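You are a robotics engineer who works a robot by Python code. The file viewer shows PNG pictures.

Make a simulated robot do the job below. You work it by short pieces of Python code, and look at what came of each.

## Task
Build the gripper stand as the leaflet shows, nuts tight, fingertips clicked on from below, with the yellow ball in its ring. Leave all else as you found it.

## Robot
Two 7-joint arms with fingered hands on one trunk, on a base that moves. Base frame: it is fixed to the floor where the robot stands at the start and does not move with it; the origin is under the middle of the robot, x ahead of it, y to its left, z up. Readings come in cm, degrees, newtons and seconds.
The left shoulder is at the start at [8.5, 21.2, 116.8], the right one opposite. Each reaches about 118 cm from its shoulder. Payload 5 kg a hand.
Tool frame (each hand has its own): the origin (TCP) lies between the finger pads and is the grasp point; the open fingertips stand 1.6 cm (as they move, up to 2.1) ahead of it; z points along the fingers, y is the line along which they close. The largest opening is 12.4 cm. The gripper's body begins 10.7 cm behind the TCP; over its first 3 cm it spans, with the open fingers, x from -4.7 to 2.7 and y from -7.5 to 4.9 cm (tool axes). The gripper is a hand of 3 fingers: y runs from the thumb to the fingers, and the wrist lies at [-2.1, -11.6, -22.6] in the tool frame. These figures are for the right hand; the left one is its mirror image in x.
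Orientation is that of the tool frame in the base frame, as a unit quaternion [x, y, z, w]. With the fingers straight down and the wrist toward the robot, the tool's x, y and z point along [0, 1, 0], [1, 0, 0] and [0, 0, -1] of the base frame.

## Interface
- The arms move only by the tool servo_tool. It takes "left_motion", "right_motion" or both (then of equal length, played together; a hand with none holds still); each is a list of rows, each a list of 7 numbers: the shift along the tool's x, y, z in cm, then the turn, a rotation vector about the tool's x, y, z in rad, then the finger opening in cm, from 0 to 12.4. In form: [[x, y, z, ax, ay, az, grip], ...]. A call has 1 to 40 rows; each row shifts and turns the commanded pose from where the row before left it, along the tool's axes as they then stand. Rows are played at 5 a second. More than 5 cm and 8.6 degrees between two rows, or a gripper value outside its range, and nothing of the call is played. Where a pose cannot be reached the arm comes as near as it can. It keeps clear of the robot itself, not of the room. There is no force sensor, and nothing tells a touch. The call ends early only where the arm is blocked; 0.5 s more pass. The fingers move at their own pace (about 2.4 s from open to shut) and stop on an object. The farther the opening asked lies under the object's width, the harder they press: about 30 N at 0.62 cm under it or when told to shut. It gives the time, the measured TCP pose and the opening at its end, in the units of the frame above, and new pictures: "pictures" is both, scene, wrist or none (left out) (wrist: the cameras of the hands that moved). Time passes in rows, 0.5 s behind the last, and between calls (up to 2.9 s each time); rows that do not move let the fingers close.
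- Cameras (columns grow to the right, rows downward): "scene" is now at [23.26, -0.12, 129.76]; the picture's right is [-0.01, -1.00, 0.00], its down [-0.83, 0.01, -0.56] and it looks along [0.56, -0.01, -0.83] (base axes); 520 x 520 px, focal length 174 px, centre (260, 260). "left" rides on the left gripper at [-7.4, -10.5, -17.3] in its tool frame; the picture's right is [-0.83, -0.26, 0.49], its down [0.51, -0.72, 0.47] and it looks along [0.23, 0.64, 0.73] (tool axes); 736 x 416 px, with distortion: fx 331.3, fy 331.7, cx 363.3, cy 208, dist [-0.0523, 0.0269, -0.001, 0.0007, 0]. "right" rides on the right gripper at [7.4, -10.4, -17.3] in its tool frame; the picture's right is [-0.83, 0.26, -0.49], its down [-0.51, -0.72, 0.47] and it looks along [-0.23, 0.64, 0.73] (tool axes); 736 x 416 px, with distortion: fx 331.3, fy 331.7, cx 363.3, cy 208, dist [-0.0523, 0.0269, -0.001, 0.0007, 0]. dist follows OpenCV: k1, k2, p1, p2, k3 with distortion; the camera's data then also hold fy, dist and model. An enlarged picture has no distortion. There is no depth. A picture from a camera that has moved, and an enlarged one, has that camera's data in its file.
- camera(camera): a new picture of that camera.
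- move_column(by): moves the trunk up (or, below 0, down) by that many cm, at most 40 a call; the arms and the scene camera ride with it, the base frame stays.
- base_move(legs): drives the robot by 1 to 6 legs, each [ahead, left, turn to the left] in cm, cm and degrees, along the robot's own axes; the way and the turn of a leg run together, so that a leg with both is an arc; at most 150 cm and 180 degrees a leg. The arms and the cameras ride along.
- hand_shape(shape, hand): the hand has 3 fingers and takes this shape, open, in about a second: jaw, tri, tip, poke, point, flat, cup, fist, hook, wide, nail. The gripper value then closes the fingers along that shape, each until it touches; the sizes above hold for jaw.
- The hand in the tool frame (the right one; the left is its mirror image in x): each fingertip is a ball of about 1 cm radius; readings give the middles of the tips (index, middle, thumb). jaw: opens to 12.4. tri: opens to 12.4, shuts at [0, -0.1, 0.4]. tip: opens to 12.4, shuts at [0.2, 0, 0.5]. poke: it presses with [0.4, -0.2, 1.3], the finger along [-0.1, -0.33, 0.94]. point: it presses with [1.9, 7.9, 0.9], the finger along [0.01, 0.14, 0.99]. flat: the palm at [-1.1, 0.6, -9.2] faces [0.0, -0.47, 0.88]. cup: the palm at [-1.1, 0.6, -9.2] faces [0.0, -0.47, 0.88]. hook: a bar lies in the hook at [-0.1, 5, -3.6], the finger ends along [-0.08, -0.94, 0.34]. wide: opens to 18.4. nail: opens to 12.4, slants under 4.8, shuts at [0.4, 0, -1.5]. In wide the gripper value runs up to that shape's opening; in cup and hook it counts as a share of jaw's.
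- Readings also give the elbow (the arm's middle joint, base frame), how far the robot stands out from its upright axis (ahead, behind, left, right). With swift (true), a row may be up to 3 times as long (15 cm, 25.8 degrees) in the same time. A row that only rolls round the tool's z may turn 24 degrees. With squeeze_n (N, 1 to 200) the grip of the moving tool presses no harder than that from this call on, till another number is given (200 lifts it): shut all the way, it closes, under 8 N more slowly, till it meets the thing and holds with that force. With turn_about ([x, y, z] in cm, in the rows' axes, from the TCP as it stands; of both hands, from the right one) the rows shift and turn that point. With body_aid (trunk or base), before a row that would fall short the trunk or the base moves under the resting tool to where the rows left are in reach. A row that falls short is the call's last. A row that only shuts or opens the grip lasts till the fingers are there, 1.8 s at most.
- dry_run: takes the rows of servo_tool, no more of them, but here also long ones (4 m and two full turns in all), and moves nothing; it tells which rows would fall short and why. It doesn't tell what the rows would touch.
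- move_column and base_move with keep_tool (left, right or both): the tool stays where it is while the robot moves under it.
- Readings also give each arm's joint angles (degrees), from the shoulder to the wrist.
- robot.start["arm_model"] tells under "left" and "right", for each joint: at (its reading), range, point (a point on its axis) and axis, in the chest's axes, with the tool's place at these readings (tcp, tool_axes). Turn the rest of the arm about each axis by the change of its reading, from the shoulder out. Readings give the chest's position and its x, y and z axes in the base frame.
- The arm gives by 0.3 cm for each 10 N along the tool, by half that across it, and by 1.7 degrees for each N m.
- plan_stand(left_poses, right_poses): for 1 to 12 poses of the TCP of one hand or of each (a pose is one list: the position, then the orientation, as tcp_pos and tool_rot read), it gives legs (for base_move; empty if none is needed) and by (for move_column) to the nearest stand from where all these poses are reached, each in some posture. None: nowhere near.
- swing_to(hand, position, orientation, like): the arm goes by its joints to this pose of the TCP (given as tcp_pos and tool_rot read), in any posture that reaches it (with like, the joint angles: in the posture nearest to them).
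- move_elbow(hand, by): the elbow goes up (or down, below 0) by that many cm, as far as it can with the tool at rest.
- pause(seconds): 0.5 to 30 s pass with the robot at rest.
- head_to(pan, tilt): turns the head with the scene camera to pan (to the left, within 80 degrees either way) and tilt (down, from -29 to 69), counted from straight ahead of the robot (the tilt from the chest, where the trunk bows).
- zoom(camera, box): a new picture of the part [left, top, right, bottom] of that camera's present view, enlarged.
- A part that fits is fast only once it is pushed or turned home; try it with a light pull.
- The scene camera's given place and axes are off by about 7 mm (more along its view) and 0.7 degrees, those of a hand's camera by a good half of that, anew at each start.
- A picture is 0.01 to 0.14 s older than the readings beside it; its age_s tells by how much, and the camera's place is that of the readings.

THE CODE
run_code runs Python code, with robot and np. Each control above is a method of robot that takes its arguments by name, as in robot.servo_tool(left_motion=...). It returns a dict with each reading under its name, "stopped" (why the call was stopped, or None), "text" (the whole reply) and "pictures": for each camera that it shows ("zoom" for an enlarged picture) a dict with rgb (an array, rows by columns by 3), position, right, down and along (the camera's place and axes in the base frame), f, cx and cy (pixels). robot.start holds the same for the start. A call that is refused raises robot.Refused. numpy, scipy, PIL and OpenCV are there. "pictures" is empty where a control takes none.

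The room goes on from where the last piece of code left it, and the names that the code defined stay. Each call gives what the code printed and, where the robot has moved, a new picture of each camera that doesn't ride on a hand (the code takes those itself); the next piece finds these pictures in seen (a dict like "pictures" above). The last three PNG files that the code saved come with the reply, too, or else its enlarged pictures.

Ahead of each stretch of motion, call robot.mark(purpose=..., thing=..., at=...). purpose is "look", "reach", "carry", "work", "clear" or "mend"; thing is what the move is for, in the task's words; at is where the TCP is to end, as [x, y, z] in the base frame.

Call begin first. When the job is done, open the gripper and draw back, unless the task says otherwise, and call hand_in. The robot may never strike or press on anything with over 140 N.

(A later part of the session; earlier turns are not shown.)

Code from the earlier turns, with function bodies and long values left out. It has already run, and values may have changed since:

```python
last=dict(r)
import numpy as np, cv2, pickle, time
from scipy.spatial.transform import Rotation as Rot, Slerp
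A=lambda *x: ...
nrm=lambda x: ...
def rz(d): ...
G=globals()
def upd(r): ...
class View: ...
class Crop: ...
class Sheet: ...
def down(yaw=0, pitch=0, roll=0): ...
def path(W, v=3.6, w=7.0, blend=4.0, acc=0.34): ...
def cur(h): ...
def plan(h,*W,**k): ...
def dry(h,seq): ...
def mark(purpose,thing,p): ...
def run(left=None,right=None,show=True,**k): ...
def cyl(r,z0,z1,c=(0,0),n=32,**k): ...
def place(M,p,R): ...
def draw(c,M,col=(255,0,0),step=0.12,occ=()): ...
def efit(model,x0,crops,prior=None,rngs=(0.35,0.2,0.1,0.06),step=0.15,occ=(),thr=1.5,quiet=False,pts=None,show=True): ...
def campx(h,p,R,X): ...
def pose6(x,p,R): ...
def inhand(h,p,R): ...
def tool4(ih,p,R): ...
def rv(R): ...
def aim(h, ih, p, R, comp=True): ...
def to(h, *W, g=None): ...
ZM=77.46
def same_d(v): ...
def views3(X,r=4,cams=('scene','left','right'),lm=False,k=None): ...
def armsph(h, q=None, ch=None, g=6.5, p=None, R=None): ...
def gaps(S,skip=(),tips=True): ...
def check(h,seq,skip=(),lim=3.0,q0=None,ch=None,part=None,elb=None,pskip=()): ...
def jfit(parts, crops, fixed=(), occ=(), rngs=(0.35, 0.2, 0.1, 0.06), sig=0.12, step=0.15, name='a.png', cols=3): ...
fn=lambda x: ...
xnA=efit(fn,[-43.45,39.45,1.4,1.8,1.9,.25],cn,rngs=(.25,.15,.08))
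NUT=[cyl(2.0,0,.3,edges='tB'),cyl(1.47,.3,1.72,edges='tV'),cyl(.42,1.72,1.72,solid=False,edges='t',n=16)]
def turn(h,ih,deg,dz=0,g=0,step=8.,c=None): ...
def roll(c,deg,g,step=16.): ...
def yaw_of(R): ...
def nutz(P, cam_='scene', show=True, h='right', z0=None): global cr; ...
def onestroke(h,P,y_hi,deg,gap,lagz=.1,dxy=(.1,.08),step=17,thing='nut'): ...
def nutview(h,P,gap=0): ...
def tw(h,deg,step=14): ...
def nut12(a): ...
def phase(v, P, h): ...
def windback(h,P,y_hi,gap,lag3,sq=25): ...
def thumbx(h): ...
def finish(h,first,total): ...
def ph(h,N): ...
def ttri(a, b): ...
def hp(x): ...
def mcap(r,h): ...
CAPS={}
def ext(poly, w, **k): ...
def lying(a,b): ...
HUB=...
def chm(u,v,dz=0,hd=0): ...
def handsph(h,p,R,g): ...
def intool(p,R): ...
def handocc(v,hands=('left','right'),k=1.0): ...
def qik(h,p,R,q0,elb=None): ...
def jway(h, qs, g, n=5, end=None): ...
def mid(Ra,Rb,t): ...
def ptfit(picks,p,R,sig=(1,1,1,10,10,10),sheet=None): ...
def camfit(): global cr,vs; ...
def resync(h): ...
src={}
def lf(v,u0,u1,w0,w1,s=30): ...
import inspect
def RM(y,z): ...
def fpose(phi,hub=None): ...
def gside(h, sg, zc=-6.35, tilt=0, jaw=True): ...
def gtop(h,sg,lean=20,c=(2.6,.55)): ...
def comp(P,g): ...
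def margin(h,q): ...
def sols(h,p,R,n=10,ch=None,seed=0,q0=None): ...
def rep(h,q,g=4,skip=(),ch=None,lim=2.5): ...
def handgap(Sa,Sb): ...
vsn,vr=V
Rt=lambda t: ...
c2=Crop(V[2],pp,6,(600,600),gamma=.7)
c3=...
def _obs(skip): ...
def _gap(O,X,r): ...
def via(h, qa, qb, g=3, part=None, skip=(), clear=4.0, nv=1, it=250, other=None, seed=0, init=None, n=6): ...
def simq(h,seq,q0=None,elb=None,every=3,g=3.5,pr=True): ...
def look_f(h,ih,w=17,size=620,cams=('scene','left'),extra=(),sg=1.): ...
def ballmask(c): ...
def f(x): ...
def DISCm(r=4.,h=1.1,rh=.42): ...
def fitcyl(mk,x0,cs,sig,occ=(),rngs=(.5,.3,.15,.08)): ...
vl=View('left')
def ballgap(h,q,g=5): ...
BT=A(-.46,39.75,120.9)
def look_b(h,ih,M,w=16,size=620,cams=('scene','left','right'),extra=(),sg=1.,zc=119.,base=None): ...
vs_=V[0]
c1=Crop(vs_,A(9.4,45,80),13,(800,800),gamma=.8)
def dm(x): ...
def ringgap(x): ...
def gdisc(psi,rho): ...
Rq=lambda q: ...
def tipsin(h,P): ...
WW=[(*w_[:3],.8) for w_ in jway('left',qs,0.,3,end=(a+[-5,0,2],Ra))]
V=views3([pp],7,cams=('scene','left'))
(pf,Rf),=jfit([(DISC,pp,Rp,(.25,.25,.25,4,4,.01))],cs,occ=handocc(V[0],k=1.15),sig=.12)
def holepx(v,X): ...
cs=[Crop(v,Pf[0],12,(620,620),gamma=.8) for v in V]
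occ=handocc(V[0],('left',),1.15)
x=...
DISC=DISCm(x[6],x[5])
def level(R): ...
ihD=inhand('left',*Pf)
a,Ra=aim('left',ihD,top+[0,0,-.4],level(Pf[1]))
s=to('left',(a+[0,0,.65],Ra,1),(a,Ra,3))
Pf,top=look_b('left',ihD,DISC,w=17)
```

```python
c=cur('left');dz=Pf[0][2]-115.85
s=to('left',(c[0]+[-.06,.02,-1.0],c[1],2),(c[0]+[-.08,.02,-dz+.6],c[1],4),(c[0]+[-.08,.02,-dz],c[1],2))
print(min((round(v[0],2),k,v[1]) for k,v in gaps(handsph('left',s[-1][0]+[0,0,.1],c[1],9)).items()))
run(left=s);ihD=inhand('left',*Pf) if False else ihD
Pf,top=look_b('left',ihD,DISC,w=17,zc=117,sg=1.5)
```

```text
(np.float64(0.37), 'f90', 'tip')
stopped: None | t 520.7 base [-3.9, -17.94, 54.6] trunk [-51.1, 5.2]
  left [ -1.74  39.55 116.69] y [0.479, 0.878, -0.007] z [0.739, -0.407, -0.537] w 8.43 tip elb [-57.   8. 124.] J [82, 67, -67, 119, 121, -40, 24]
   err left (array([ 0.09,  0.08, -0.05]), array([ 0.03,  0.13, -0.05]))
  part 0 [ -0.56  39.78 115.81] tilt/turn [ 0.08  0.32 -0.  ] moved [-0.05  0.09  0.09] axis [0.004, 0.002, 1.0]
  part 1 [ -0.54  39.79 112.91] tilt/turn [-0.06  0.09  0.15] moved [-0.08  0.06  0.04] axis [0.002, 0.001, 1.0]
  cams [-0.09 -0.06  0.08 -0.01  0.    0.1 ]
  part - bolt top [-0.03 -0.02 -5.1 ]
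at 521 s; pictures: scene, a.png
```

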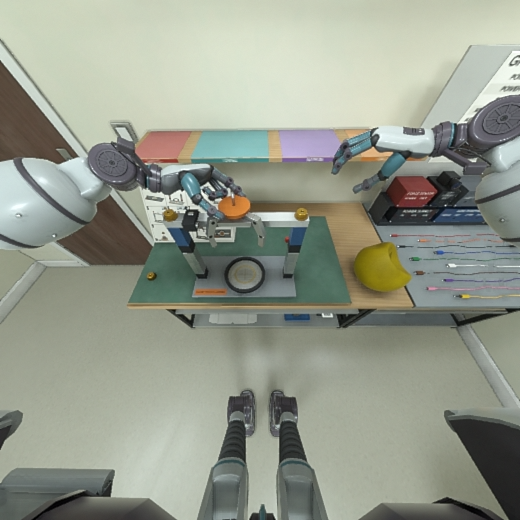

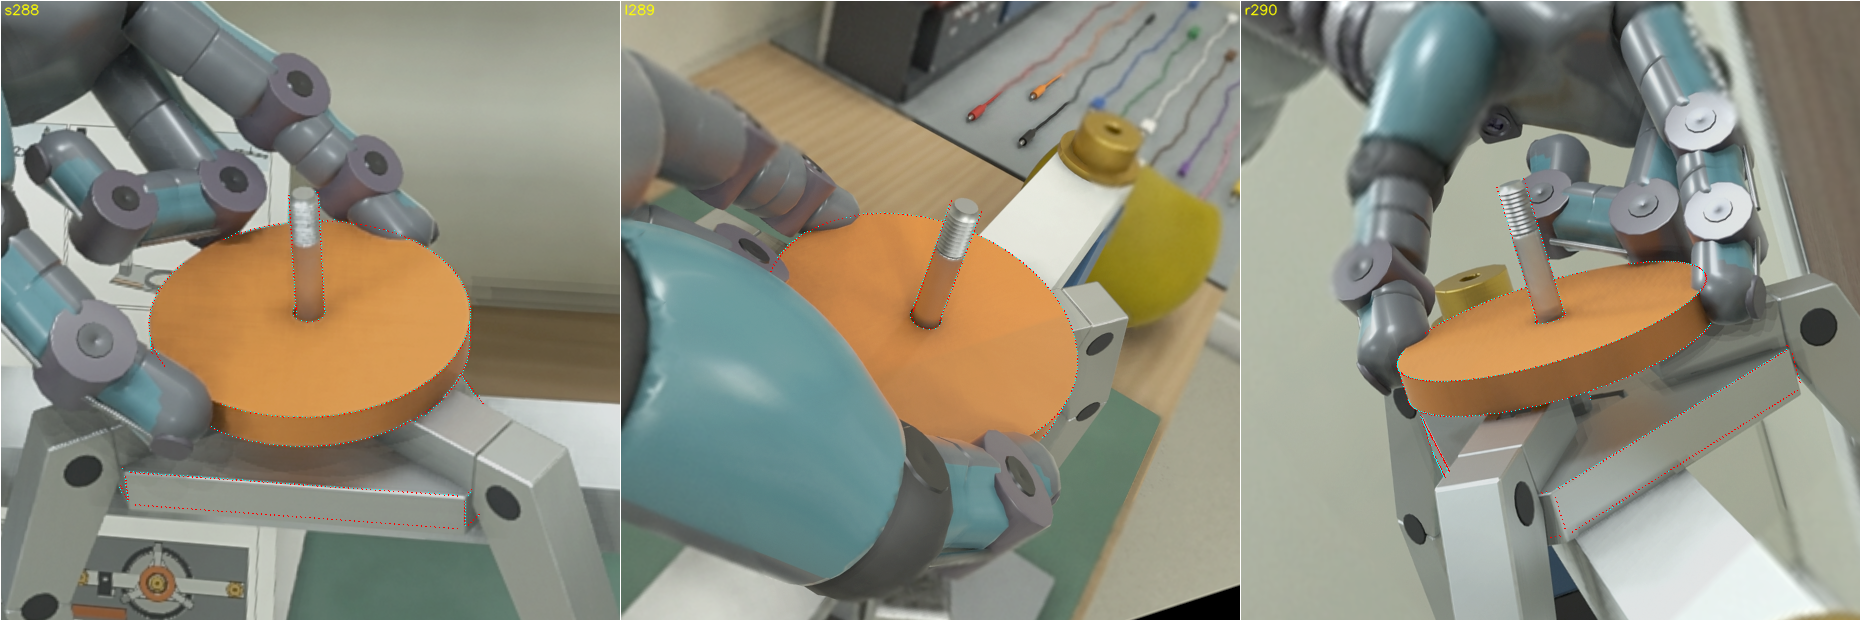

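```python
c=cur('left');zt=c[1].apply([0,0,1]);p0=c[0]+[0,0,-.15]
s=[(p0,c[1],0.)]+[(p0,c[1],11.8)]*3+path([(p0,c[1],11.8),(p0+[0,0,1.5]-zt*1.5,c[1],12.,.6),(p0+[0,0,2]-zt*10,c[1],12.4)],blend=2)
mark('clear','orange disc',s[-1][0]);run(left=s)
V=views3([A(-.46,39.75,116)],8,cams=('scene','right'))
cs=[Crop(v,A(-.46,39.75,116),20,(700,700),gamma=.8) for v in V]
(pf,Rf),=jfit([(DISC+[cyl(.385,1,5.3,n=24,edges='V')],A(-.48,39.75,115.55),rz(0),(.2,.2,.3,2,2,.01))],cs,sig=.1,name='b.png')
OBST['disc']=place(DISC[:1],pf,Rf)
sp=A(LM['spacerhole'][0],LM['spacerhole'][1],ZM);V[0].look([sp],9)
cs=[Crop(v,sp+[0,0,1.3],20,(600,400),gamma=.7) for v in(V[0],VIEWS['l278'],VIEWS['l242'],VIEWS['l246'])]
for c_ in cs: draw(c_,place(DISCm(2.5,2.7,.42),sp,rz(0)))
sh=Sheet(cs,2)
```

```text
stopped: None | t 525.0 base [-3.9, -17.94, 54.6] trunk [-51.1, 5.2]
  left [ -9.11  43.52 123.92] y [0.479, 0.878, -0.007] z [0.739, -0.407, -0.537] w 11.59 tip elb [-57.   7. 127.] J [86, 69, -61, 110, 130, -51, 19]
   err left (array([ 0.12, -0.03, -0.02]), array([ 0.03,  0.13, -0.05]))
  part 0 [ -0.49  39.8  115.54] tilt/turn [0.   0.02 0.  ] moved [-0.01  0.05 -0.01] axis [0.0, -0.0, 1.0]
  cams [-0.04 -0.01  0.02  0.14]
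at 530 s; pictures: scene, b.png, a.png
```

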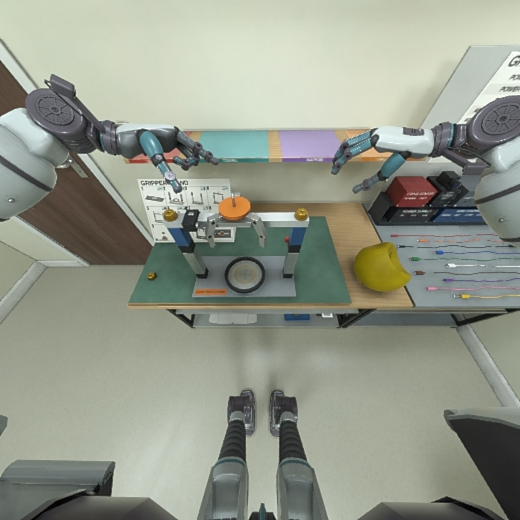

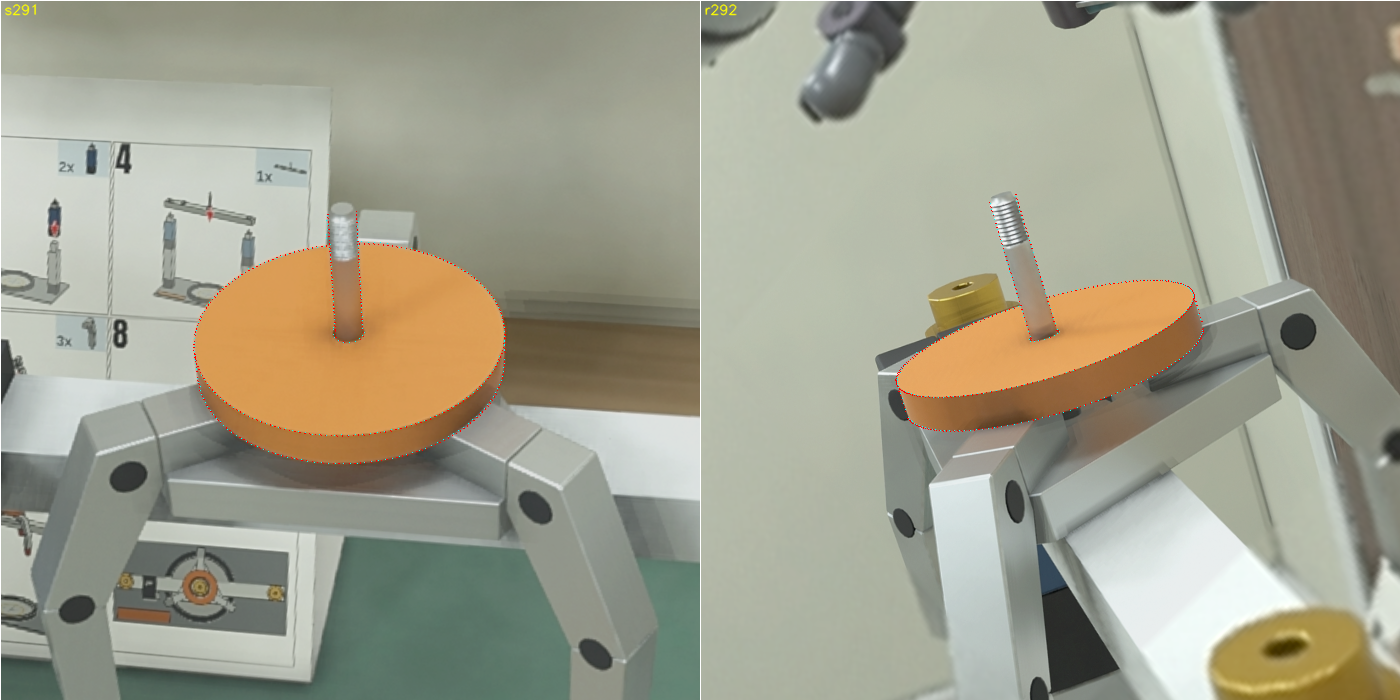

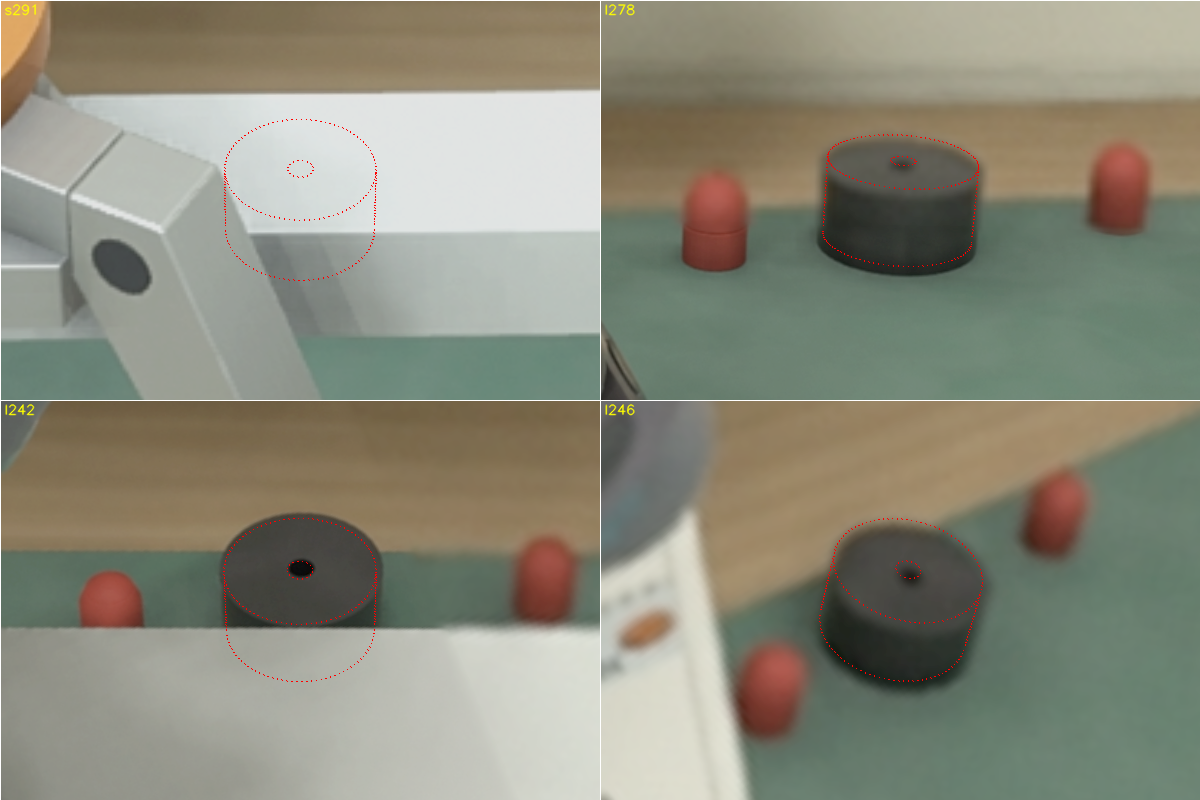

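```python
G['SHAPE']={'left':'jaw','right':'jaw'}
SPC=DISCm(2.67,2.8,.42);sp=A(8.9,75.9,ZM)
Rk=down(42,3);pk=sp+[0,0,2.0]+Rk.apply([.25,0,0])
c=cur('right')
sR=plan('right',(A(33,54,98),mid(c[1],Rk,.75),7.),(A(17,69,86),Rk,7.2),(pk+[1,-1,4.5],Rk,7.2,.7),(pk+[0,0,3.6],Rk,7.2,.4),blend=7)
simq('right',sR,g=7,every=4);q=check('right',sR,lim=6);dry('right',sR);check('right',[(pk,Rk,7.2)],lim=6,q0=q)
print(xnA,NUT[0]['z1'],[(m['z0'],m['z1']) for m in NUT])
Rn=down(-20);pn=A(xnA[0],xnA[1],ZM+1.85)+Rn.apply([-.2,0,0])
c=cur('left')
sL=plan('left',(A(-33,43,120),mid(c[1],Rn,.45),8.),(pn+[1,0,14],Rn,5.),(pn+[0,0,3.2],Rn,4.8,.5),blend=8)
simq('left',sL,g=5,every=4);check('left',sL,lim=6);dry('left',sL)
q=A(last['left_joint angles'])
for y in range(-210,121,30):
    q=qik('left',A(-.48,39.78,121.5),down(y),q if y>-210 else A(100,30,-70,100,120,-90,-150));print(y,rep('left',q,3,lim=3,skip=('beam','disc')))
```

```text
0 [ 31.  48. 119.] J [56, 61, -23, 109, 116, -60, -42] m 35 elb [ 69.   5. 115.] | 
4 [ 32.  51. 107.] J [54, 59, -31, 107, 97, -56, -30] m 37 elb [ 68.   5. 114.] | 
8 [29. 57. 95.] J [59, 49, -42, 99, 75, -56, -17] m 45 elb [ 63.  11. 110.] | 
12 [20. 66. 89.] J [65, 34, -49, 82, 63, -56, -12] m 56 elb [ 53.  19. 107.] | 
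16 [12. 73. 85.] J [71, 20, -53, 64, 59, -53, -14] m 43 elb [ 43.  25. 107.] | spacer 3.1(tip), shelf 3.6(wrist)
19 [ 9. 76. 83.] J [74, 14, -54, 53, 60, -50, -18] m 37 elb [ 37.  28. 108.] | spacer 2.0(tip), capA 2.9(tip), shelf 3.8(wrist), blueR 4.3(fore), beam 4.9(fore)
right 20 rows ikerr 0.0 end J [ 74.  14. -54.  53.  60. -50. -18.] elb [ 37.  28. 108.] | gaps: spacer 2.0(tip@19), capA 2.9(tip@19), shelf 3.3(wrist@17), blueR 4.3(fore@19), beam 4.9(fore@19), capB 5.2(tip@15), table 5.6(thumb@19), capC 5.8(tip@13)
right 20 rows: every row is in reach
right fingertips at the last pose, as now bent (base frame): [[49.6, 60.7, 82.6], [52.0, 60.9, 82.6], [51.5, 52.2, 82.2]]
right 1 rows ikerr 0.0 end J [ 73.  13. -54.  49.  61. -47. -21.] elb [ 36.  27. 107.] | gaps: spacer 1.1(tip@0), capA 1.9(tip@0), table 2.0(thumb@0), blueR 3.8(fore@0), capB 4.9(thumb@0), postR 5.2(fore@0), beam 5.6(fore@0)
[-43.57  39.55   1.47   1.65   2.     0.23] 0.3 [(0, 0.3), (0.3, 1.72), (1.72, 1.72)]
0 [-10.  44. 124.] J [84, 69, -59, 110, 129, -53, 19] m 33 elb [-57.   7. 126.] | 
4 [-23.  43. 122.] J [78, 77, -51, 107, 124, -62, 11] m 37 elb [-60.   1. 128.] | 
8 [-34.  42. 115.] J [72, 85, -50, 106, 115, -60, -1] m 37 elb [-61.  -6. 131.] | 
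12 [-39.  41. 102.] J [63, 91, -57, 112, 98, -43, -2] m 32 elb [-62.  -9. 132.] | 
16 [-43.  40.  91.] J [57, 90, -64, 112, 76, -30, 7] m 32 elb [-62.  -9. 131.] | 
20 [-43.  39.  84.] J [53, 86, -67, 107, 71, -25, 8] m 37 elb [-61.  -7. 128.] | nutA 3.4(tip)
21 [-43.  39.  83.] J [52, 85, -67, 106, 71, -24, 8] m 38 elb [-61.  -7. 127.] | nutA 2.6(tip)
left 22 rows ikerr 0.0 end J [ 52.  85. -67. 106.  71. -24.   8.] elb [-61.  -7. 127.] | gaps: nutA 2.5(tip@21), table 5.4(thumb@21)
left 22 rows: every row is in reach
left fingertips at the last pose, as now bent (base frame): [[-7.0, 61.3, 82.2], [-13.8, 58.2, 88.3], [-18.6, 53.2, 82.4]]
-210 J [132, 26, -108, 98, 134, -110, -141] m 4 elb [-32.  29. 150.] | 
-180 J [124, 32, -99, 96, 138, -105, -113] m 10 elb [-36.  28. 144.] | 
-150 J [113, 39, -84, 99, 133, -96, -83] m 18 elb [-41.  27. 137.] | 
-120 J [104, 45, -71, 106, 123, -86, -55] m 29 elb [-45.  24. 132.] | 
-90 J [101, 50, -68, 115, 109, -74, -25] m 28 elb [-49.  21. 131.] | 
-60 J [105, 54, -72, 124, 91, -68, 11] m 20 elb [-51.  18. 133.] | 
-30 J [113, 53, -80, 131, 74, -74, 50] m 13 elb [-50.  19. 136.] | 
0 J [127, 47, -94, 133, 69, -86, 87] m 11 elb [-46.  21. 144.] | 
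30 J [138, 37, -106, 129, 78, -95, 119] m 14 elb [-40.  23. 152.] | 
60 J [145, 27, -115, 122, 95, -99, 145] m 15 elb [-33.  24. 158.] | 
90 J [151, 18, -125, 113, 115, -97, 164] m 7 elb [-26.  23. 163.] | 
120 J [160, 5, -143, 104, 142, -88, 172] m 0 elb [-16.  19. 169.] |
at 534 s; pictures: scene
```

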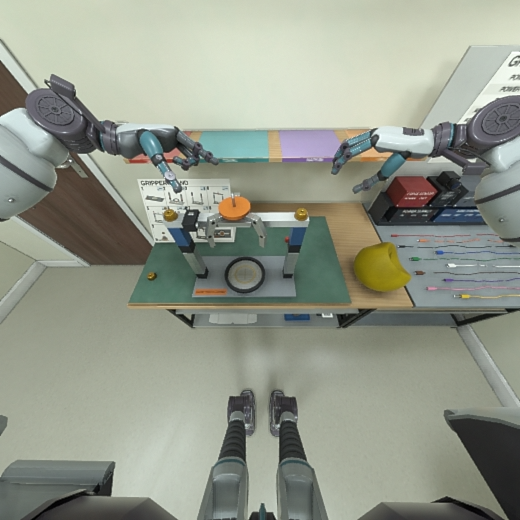

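```python
mark('reach','black spacer',sR[-1][0])
upd(robot.hand_shape(shape='jaw',hand='left'));GRIP['left']=12.4;G['SHAPE']={}
c=cur('left');sL=plan('left',(A(-33,43,121),mid(c[1],Rn,.45),7.),(pn+[1,0,14],Rn,5.),(pn+[0,0,3.2],Rn,4.8,.5),blend=8)
check('left',sL,lim=4)
run(left=sL,right=sR)
vr=View('right');same_d(vr);vr.look([sp+[0,0,1.4]],4);vr.look([CAPS['A']],2,6) if isinstance(CAPS,dict) else None
vl=View('left');same_d(vl);vl.look([pn],3.5);vs_=View('scene');same_d(vs_);vs_.look([pn],3)
c1=Crop(vr,sp+[0,0,1.4],11,(600,600),gamma=.6);occ=handocc(vr,k=1.15)
x=efit(lambda x:place(DISCm(x[2],x[3],x[4]),A(x[0],x[1],ZM),rz(0)),A(*sp[:2],2.67,2.8,.42),[c1],prior=lambda x:(x-A(*sp[:2],2.67,2.8,.42))/A(.4,.4,.1,.15,.03),occ=occ)
xs=x.copy();c2=Crop(vl,pn-[0,0,1],9,(600,600),gamma=.8);c3=Crop(vs_,pn-[0,0,1],9,(600,600),gamma=.8)
(pf,Rf),=jfit([(NUT,A(xnA[0],xnA[1],ZM),rz(0),(.3,.3,.02,.1,.1,.01))],[c2,c3],occ=occ,sig=.08)
sh=Sheet([c1,c2,c3],3);print(CAPS);print(src['phase'][1],src['nut12'][1])
```

```text
left 22 rows ikerr 0.0 end J [ 52.  85. -67. 106.  71. -24.   8.] elb [-61.  -7. 127.] | gaps: nutA 2.5(tip@21)
stopped: None | t 540.5 base [-3.9, -17.94, 54.6] trunk [-51.1, 5.2]
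  left [-43.37  39.49  82.6 ] y [0.343, 0.939, 0.003] z [-0.003, 0.004, -1.0] w 4.82 jaw elb [-61.  -6. 128.] J [60, 86, -75, 106, 70, -23, 9]
  right [ 9.02 75.54 82.88] y [-0.669, 0.741, 0.056] z [-0.035, 0.044, -0.998] w 7.14 jaw elb [ 38.  27. 108.] J [74, 15, -54, 54, 60, -50, -18]
   err left (array([0.  , 0.01, 0.09]), array([ 0.21,  0.14, -0.08]))
   err right (array([ 0.3 , -0.19, -0.18]), array([ 0.28, -0.01,  0.08]))
Traceback (most recent call last):
  File "code239", line 6, in <module>
    vr=View('right');same_d(vr);vr.look([sp+[0,0,1.4]],4);vr.look([CAPS['A']],2,6) if isinstance(CAPS,dict) else None
                                                          ~~~~~~~^^^^^^^^^^^^^^^^^
ValueError: operands could not be broadcast together with shapes (4,) (3,)
at 540 s; pictures: scene, 1545_zoom.png, 1546_zoom.png
```

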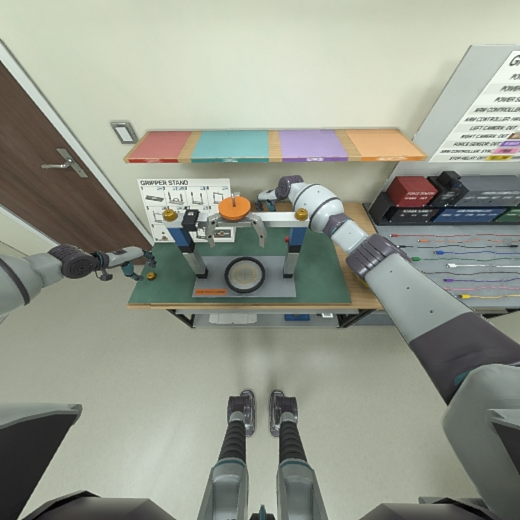

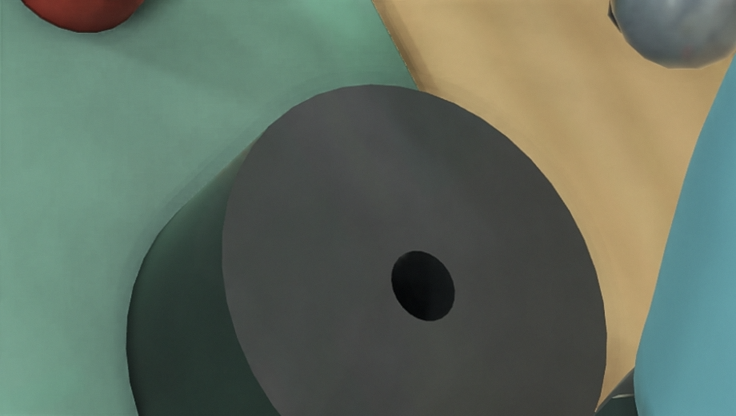

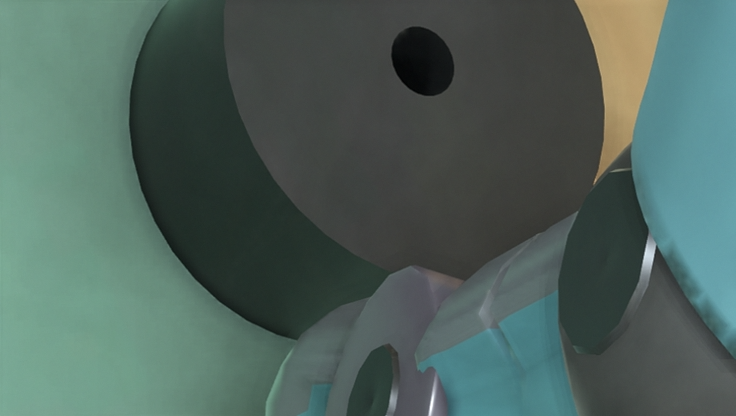

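```python
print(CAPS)
vr.look([A(*CAPS['A'][:2],ZM+1.3)],2,6)
vl=View('left');same_d(vl);vl.look([pn],3.5);vs_=View('scene');same_d(vs_);vs_.look([pn],3)
c1=Crop(vr,sp+[-2,0,1.4],14,(600,600),gamma=.6);occ=handocc(vr,k=1.15)
x=efit(lambda x:place(DISCm(x[2],x[3],x[4]),A(x[0],x[1],ZM),rz(0)),A(*sp[:2],2.67,2.8,.42),[c1],prior=lambda x:(x-A(*sp[:2],2.67,2.8,.42))/A(.4,.4,.1,.15,.03),occ=occ)
xs=x.copy();c2=Crop(vl,pn-[0,0,1],9,(600,600),gamma=.8);c3=Crop(vs_,pn-[0,0,1],9,(600,600),gamma=.8)
(pf,Rf),=jfit([(NUT,A(xnA[0],xnA[1],ZM),rz(0),(.3,.3,.02,.1,.1,.01))],[c2,c3],occ=occ,sig=.08)
sh=Sheet([c1,c2,c3],3);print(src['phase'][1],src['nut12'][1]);vrA=vr
```

```text
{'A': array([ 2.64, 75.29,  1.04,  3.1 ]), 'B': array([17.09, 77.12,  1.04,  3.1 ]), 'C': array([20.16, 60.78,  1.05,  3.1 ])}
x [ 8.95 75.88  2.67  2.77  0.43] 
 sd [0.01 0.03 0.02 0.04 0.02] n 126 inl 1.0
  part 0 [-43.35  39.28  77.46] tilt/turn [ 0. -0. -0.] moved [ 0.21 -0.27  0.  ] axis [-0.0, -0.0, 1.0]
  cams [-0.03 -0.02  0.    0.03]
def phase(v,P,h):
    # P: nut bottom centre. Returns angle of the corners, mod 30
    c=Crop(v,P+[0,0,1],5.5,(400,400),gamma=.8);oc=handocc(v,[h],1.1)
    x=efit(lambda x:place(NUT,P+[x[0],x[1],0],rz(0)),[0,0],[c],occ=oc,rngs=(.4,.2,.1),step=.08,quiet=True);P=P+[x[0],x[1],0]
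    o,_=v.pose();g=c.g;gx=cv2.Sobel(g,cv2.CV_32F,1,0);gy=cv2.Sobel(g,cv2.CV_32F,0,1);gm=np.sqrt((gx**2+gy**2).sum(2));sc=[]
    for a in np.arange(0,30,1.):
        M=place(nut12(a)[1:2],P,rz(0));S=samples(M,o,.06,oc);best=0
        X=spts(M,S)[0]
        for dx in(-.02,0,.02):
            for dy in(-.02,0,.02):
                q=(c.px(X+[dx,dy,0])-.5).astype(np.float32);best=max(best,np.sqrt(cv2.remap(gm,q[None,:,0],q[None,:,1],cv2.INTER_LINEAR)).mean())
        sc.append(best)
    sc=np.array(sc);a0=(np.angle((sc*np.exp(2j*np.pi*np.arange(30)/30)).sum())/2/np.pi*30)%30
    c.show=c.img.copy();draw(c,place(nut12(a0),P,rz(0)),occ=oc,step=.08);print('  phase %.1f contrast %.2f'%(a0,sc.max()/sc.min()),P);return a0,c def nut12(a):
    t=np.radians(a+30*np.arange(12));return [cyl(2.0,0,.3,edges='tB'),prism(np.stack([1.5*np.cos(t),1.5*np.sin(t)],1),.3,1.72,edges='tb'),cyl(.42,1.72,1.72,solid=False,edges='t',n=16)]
at 540 s; pictures: a.png
```

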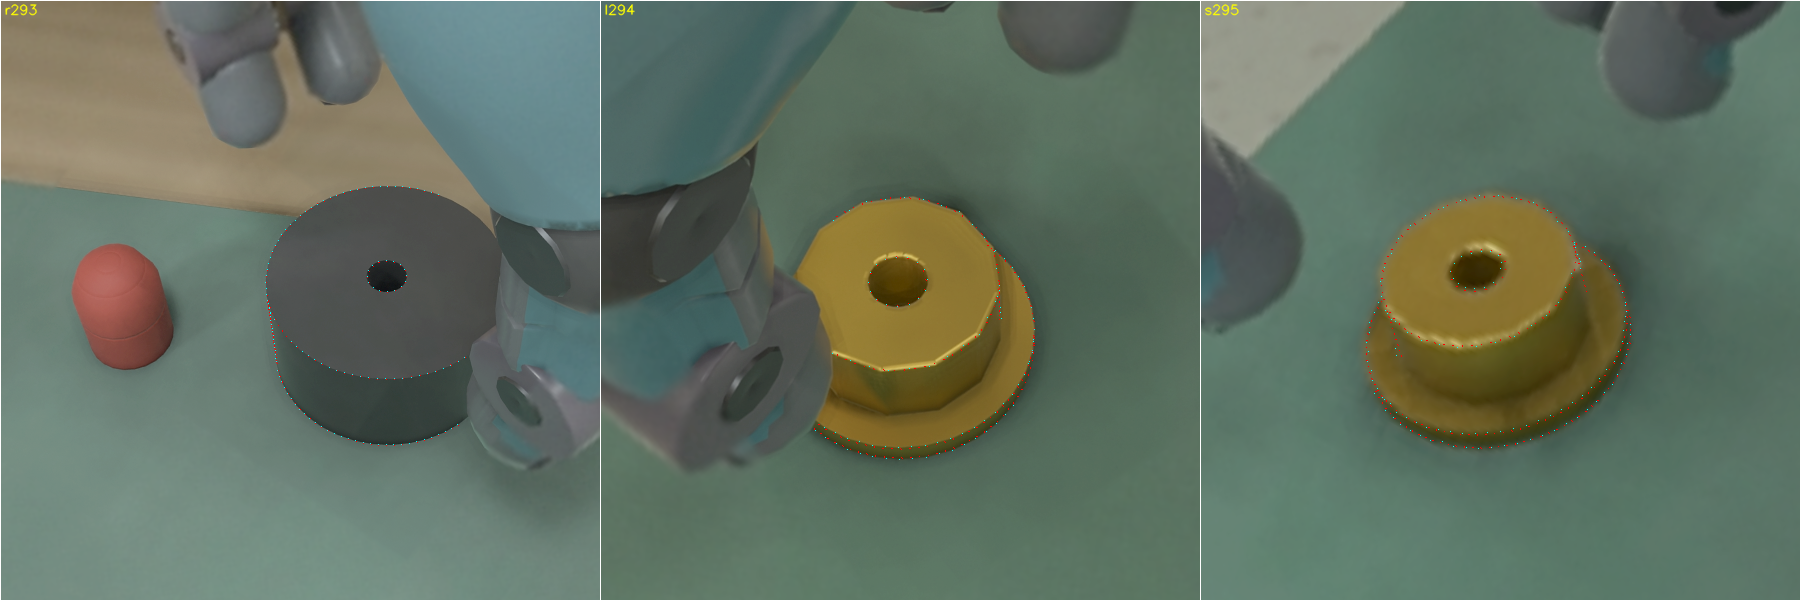

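```python
for k,v in list(globals().items()):
    if k.startswith('ih') and isinstance(v,tuple): print(k,v[0],rv(v[1]))
import dis
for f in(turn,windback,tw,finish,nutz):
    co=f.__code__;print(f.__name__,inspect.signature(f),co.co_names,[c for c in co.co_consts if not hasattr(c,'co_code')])
print('\n'.join('%s %s'%(i.opname[:9],i.argrepr) for i in dis.get_instructions(windback) if i.opname not in('RESUME','PUSH_NULL','POP_TOP','CACHE')).replace('\n','; ')[:5000])
print('\n'.join('%s %s'%(i.opname[:9],i.argrepr) for i in dis.get_instructions(turn) if i.opname not in('RESUME','PUSH_NULL','POP_TOP','CACHE')).replace('\n','; ')[:3000])
```

```text
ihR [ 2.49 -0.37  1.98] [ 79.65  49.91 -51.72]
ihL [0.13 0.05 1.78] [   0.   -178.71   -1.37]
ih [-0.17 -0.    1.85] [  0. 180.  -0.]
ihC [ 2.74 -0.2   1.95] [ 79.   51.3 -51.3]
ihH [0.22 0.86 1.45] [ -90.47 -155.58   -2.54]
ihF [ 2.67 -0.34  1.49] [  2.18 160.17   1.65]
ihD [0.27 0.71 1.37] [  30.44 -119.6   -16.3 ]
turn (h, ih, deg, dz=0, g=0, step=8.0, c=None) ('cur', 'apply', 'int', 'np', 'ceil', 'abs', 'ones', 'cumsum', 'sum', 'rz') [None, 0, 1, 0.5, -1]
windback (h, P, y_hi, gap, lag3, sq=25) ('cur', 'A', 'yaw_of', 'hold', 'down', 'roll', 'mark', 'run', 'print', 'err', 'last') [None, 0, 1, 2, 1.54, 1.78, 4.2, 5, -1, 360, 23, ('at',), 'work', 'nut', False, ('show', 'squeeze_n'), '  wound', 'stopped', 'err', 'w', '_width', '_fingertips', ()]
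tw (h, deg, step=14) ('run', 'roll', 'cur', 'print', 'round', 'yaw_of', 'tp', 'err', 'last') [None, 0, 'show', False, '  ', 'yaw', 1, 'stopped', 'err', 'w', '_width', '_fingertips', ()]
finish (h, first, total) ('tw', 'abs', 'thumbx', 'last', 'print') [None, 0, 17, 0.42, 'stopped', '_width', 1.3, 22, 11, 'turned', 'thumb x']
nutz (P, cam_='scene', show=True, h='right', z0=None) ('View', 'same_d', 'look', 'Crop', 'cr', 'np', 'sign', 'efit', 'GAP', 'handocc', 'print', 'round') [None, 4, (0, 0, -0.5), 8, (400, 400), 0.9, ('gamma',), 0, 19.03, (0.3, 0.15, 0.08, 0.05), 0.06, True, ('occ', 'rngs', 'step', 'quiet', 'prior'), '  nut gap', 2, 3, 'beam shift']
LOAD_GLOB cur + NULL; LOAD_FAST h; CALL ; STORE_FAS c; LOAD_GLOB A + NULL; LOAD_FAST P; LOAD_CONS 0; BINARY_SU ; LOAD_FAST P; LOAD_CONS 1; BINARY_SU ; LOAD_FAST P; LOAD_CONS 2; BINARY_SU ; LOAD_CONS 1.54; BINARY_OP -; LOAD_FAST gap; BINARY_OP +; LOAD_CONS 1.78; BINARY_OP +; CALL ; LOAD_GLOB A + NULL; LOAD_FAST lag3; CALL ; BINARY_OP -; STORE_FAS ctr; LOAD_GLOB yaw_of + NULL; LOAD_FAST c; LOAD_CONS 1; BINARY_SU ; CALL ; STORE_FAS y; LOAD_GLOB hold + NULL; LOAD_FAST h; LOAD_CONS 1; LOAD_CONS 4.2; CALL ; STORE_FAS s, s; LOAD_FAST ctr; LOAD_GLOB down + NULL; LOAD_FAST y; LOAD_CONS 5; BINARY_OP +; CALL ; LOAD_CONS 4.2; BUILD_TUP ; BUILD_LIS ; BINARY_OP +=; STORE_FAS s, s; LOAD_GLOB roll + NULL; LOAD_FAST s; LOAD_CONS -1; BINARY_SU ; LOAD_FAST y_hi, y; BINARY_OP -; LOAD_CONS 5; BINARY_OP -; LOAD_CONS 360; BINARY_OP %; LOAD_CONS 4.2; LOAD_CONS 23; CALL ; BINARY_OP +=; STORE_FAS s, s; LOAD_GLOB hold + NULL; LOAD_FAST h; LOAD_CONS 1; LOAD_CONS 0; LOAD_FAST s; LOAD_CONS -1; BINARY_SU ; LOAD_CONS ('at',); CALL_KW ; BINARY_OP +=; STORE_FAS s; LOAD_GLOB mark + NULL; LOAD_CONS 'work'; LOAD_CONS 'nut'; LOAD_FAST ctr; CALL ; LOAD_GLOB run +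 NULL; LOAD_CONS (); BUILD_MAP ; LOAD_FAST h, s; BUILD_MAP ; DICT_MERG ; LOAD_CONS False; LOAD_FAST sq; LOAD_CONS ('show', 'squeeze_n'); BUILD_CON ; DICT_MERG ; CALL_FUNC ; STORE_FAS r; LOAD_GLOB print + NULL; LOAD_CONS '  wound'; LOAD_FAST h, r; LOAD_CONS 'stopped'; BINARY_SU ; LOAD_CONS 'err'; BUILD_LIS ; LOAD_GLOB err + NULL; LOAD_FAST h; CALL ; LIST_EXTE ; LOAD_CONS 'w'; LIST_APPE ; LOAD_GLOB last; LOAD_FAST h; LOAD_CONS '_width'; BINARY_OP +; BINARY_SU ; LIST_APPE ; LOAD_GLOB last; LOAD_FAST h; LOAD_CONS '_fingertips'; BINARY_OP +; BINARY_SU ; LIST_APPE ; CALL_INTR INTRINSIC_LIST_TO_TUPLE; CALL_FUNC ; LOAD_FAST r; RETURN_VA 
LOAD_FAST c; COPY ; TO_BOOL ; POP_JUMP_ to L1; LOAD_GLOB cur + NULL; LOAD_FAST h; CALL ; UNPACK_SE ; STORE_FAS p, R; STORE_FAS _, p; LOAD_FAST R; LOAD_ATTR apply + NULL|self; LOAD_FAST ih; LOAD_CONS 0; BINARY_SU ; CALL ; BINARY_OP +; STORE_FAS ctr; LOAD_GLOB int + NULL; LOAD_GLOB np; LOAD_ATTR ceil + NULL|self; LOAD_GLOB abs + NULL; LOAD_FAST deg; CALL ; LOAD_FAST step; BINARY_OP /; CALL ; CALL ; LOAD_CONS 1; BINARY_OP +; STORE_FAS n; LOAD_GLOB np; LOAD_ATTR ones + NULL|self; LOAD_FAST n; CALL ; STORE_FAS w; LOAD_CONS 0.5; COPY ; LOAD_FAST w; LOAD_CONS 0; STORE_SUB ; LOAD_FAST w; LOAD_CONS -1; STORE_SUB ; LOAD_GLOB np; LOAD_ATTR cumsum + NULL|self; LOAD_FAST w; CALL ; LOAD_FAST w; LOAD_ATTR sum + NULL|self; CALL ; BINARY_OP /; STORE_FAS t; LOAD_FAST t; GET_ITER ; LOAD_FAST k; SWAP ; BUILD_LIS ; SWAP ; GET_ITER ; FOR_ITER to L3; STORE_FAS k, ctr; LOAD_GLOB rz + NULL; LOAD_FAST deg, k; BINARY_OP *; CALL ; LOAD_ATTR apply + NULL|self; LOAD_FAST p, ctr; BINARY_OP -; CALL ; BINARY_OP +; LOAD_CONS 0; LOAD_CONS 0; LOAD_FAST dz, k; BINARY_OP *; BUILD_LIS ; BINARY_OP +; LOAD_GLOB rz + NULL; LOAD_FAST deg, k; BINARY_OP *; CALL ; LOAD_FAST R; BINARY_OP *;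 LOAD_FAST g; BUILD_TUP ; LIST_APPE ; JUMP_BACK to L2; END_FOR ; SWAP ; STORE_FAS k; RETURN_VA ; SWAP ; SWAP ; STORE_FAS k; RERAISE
at 540 s; pictures: none, as the robot has not moved
```

```python
SPC=DISCm(2.67,2.8,.43);sp=A(xs[0],xs[1],ZM);pN=A(pf[0],pf[1],ZM)
pk=sp+[0,0,2.05]+Rk.apply([.25,0,0]);tR=pk-A(.22,-.25,0)
tL=pN+[0,0,1.85]-A(.03,.02,.05)
sR=to('right',(tR+[0,0,1],Rk,2),(tR,Rk,2),g=6.8);sL=to('left',(tL+[0,0,1],Rn,2),(tL,Rn,2),g=4.3)
sR+=[sR[-1]]+[(tR,Rk,0.)]*2;sL+=[sL[-1]]+[(tL,Rn,0.)]*2
mark('reach','black spacer',tR);run(left=sL,right=sR,squeeze_n=22)
print(last['left_fingertips'],last['right_fingertips'])
vr=View('right');same_d(vr);vr.look([sp+[0,0,1.4]],4);vl=View('left');same_d(vl);vl.look([pN],3.5);vs_=View('scene');same_d(vs_);vs_.look([pN],3)
occ=handocc(vr,k=1.15);c1=Crop(vr,sp+[0,0,1.4],11,(600,600),gamma=.6);c2=Crop(vl,pN+[0,0,1],9,(600,600),gamma=.8);c3=Crop(vs_,pN+[0,0,1],9,(600,600),gamma=.8)
(ps,Rs),=jfit([(SPC,sp,rz(0),(.3,.3,.05,1.5,1.5,.01))],[c1],occ=occ,sig=.05)
(pf,Rf),=jfit([(NUT,pN,rz(0),(.3,.3,.05,1.5,1.5,.01))],[c2,c3],occ=occ,sig=.08)
sh=Sheet([c1,c2,c3],3);ihS=inhand('right',ps,Rs);ihN=inhand('left',pf,Rf);print(ihS[0],ihN[0])
```

```text
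stopped: None | t 543.8 base [-3.9, -17.94, 54.6] trunk [-51.1, 5.2]
  left [-43.42  39.09  79.27] y [0.343, 0.939, 0.003] z [-0.003, 0.004, -1.0] w 2.12 jaw elb [-61.  -5. 127.] J [67, 84, -85, 104, 67, -20, 12]
  right [ 8.82 75.82 79.41] y [-0.669, 0.741, 0.05] z [-0.033, 0.038, -0.999] w 4.49 jaw elb [ 36.  27. 108.] J [73, 13, -55, 49, 62, -47, -21]
   err left (array([-0.04, -0.17,  0.01]), array([ 0.21,  0.14, -0.08]))
   err right (array([ 0.27, -0.15, -0.1 ]), array([-0.06, -0.13,  0.08]))
[[-0.92, 1.98, 0.51], [1.45, 1.81, 0.52], [-0.07, -2.06, 0.3]] [[0.87, 3.14, 0.54], [-1.59, 3.04, 0.47], [-0.01, -3.46, 0.23]]
  part 0 [ 9.07 75.8  77.44] tilt/turn [0.09 0.04 0.  ] moved [ 0.12 -0.08 -0.02] axis [0.001, -0.002, 1.0]
  cams [0. 0.]
  part 0 [-43.4   39.13  77.46] tilt/turn [-0.22  0.27 -0.  ] moved [-0.05 -0.15 -0.  ] axis [0.005, 0.004, 1.0]
  cams [ 0.   -0.01 -0.    0.01]
[-0.18 -0.28  1.95] [-0.01  0.04  1.81]
at 544 s; pictures: scene, a.png
```

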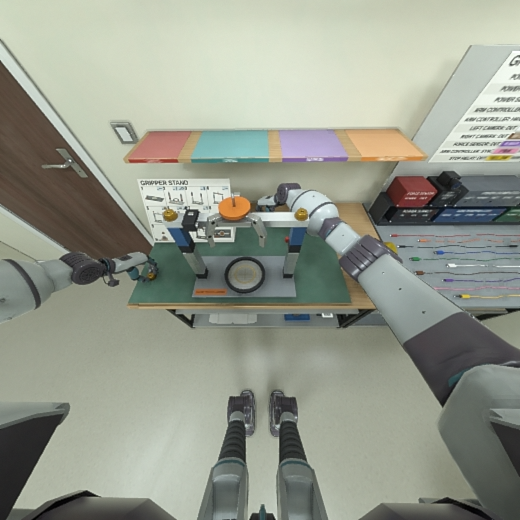

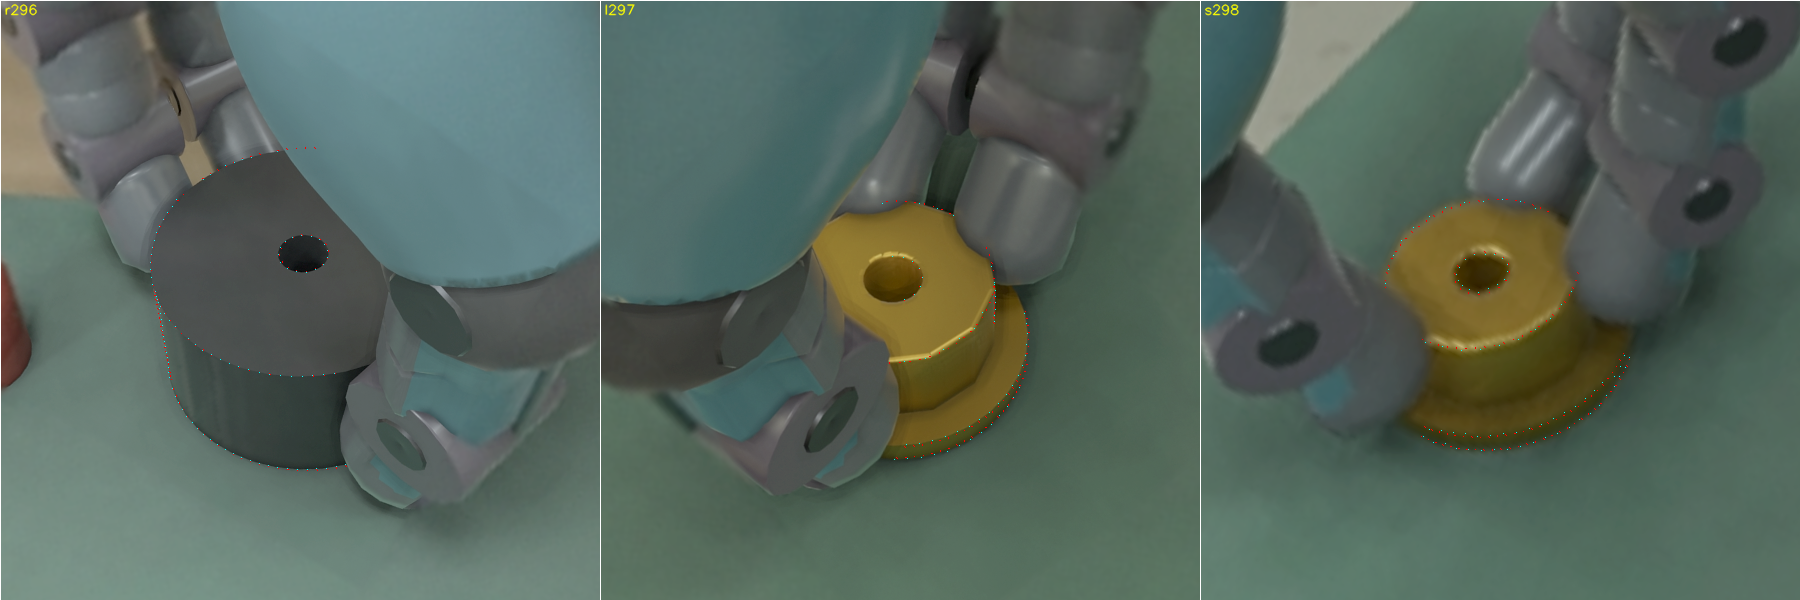

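```python
OBST.pop('spacer',None);OBST.pop('nutA',None);BT=A(-.49,39.78,120.88)
c=cur('right');a,Ra=tool4(ihS,BT+[0,0,.9],rz(48))
sR=plan('right',(c[0]+[.5,-.8,4.2],c[1],0.,.6),(A(22,64,88),c[1],0.),(A(33,52,104),mid(c[1],Ra,.3),0.),(A(24,45,126),mid(c[1],Ra,.7),0.),(a+[4,.5,1],Ra,0.),(a,Ra,0.,.4),blend=8)
simq('right',sR,g=5,every=5);q=check('right',sR,lim=5,part=(SPC[:1],ihS),pskip=('table',));r1=dry('right',sR)
c=cur('left');pw,Rw=A(-26,50,124),down(-66,22)
sL=plan('left',(c[0]+[0,0,5],c[1],0.,.6),(A(-39,43,108),mid(c[1],Rw,.4),0.),(pw,Rw,0.),blend=8,v=2.6)
ql=check('left',sL,lim=5);r2=dry('left',sL);print(len(sL),len(sR),handgap(armsph('right',q,None,5),armsph('left',ql,None,3)),campx('left',pw,Rw,[BT]))
```

```text
0 [ 9. 76. 80.] J [73, 13, -55, 50, 61, -48, -19] m 36 elb [ 37.  28. 108.] | capA 1.8(tip), table 3.1(thumb), blueR 4.1(fore), capB 5.0(thumb)
5 [18. 68. 87.] J [68, 31, -54, 78, 61, -55, -9] m 53 elb [ 50.  22. 107.] | 
10 [28. 58. 96.] J [66, 49, -49, 98, 74, -61, -14] m 46 elb [ 63.  14. 112.] | 
15 [ 30.  50. 111.] J [73, 57, -45, 108, 91, -72, -21] m 36 elb [ 67.  12. 119.] | 
20 [ 22.  45. 125.] J [90, 51, -49, 111, 102, -82, -19] m 33 elb [ 64.  19. 125.] | 
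25 [  6.  41. 125.] J [98, 37, -59, 112, 102, -78, -14] m 32 elb [ 55.  27. 127.] | beam 3.1(tip)
29 [ -1.  40. 124.] J [100, 32, -64, 111, 100, -74, -12] m 33 elb [ 51.  30. 128.] | beam 2.6(tip)
right 30 rows ikerr 0.0 end J [100.  32. -64. 111. 100. -74. -12.] elb [ 51.  30. 128.] | gaps: beam* 1.5(PART@27), beam 1.7(tip@29), capA 2.1(tip@0), capA* 2.6(PART@0), table 3.1(thumb@0), shelf 3.7(wrist@2), capB* 3.7(PART@2), blueR 4.1(fore@0), capB 5.0(tip@3)
right 30 rows: every row is in reach
right fingertips at the last pose, as now bent (base frame): [[19.2, 33.6, 123.2], [20.6, 35.7, 123.2], [25.0, 30.6, 123.1]]
left 23 rows ikerr 0.0 end J [ 81.  72. -48. 100. 124. -63. -45.] elb [-59.   4. 127.] | gaps: table 2.9(thumb@0)
left 23 rows: every row is in reach
left fingertips at the last pose, as now bent (base frame): [[9.4, 54.5, 124.3], [9.7, 56.9, 124.3], [5.8, 56.0, 123.0]]
23 30 (np.float64(18.078195493078365), 'finger', 'finger') [[522.  85.  40.]]
at 544 s; pictures: scene
```

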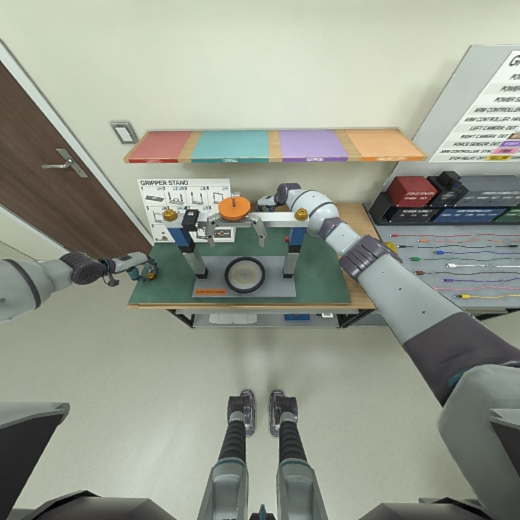

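```python
mark('carry','black spacer',a);run(left=sL,right=sR)
print(last['left_fingertips'],last['right_fingertips'])
STK2=[HUB[0],dict(DISC[0],z0=2.67,z1=3.66),cyl(.385,3.66,8.0,n=24,edges='V')];HUBP=(A(-.49,39.78,112.87),rz(.1))
Pf,top=look_b('right',ihS,SPC,w=16,base=STK2,zc=119.5)
```

```text
stopped: None | t 550.3 base [-3.9, -17.94, 54.6] trunk [-51.1, 5.2]
  left [-26.02  49.92 123.88] y [0.849, 0.377, 0.37] z [0.337, 0.152, -0.929] w 1.96 jaw elb [-59.   4. 130.] J [90, 74, -59, 100, 128, -61, -47]
  right [ -0.49  39.44 123.51] y [-0.999, 0.0, 0.046] z [-0.046, 0.002, -0.999] w 4.49 jaw elb [ 48.  30. 121.] J [90, 27, -52, 111, 93, -84, -10]
   err left (array([-0.02, -0.08, -0.12]), array([-0.04,  0.31, -0.02]))
   err right (array([ 0.18, -0.16, -0.24]), array([ 0.06, -0.11, -0.11]))
[[-0.82, 1.98, 0.44], [1.57, 1.77, 0.49], [-0.1, -2.08, 0.33]] [[0.87, 3.14, 0.54], [-1.59, 3.04, 0.47], [-0.01, -3.46, 0.23]]
  part 0 [ -0.52  39.72 121.43] tilt/turn [-0.99  0.46  0.  ] moved [-0.21  0.1  -0.12] axis [0.006, 0.016, 1.0]
  part 1 [ -0.48  39.76 112.85] tilt/turn [-0.15  0.17 -0.  ] moved [ 0.01 -0.02 -0.02] axis [0.003, 0.003, 1.0]
  cams [-0.08  0.02 -0.15 -0.14 -0.02  0.07]
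  part - bolt top [-0.06 -0.07  0.58]
at 550 s; pictures: scene, a.png
```

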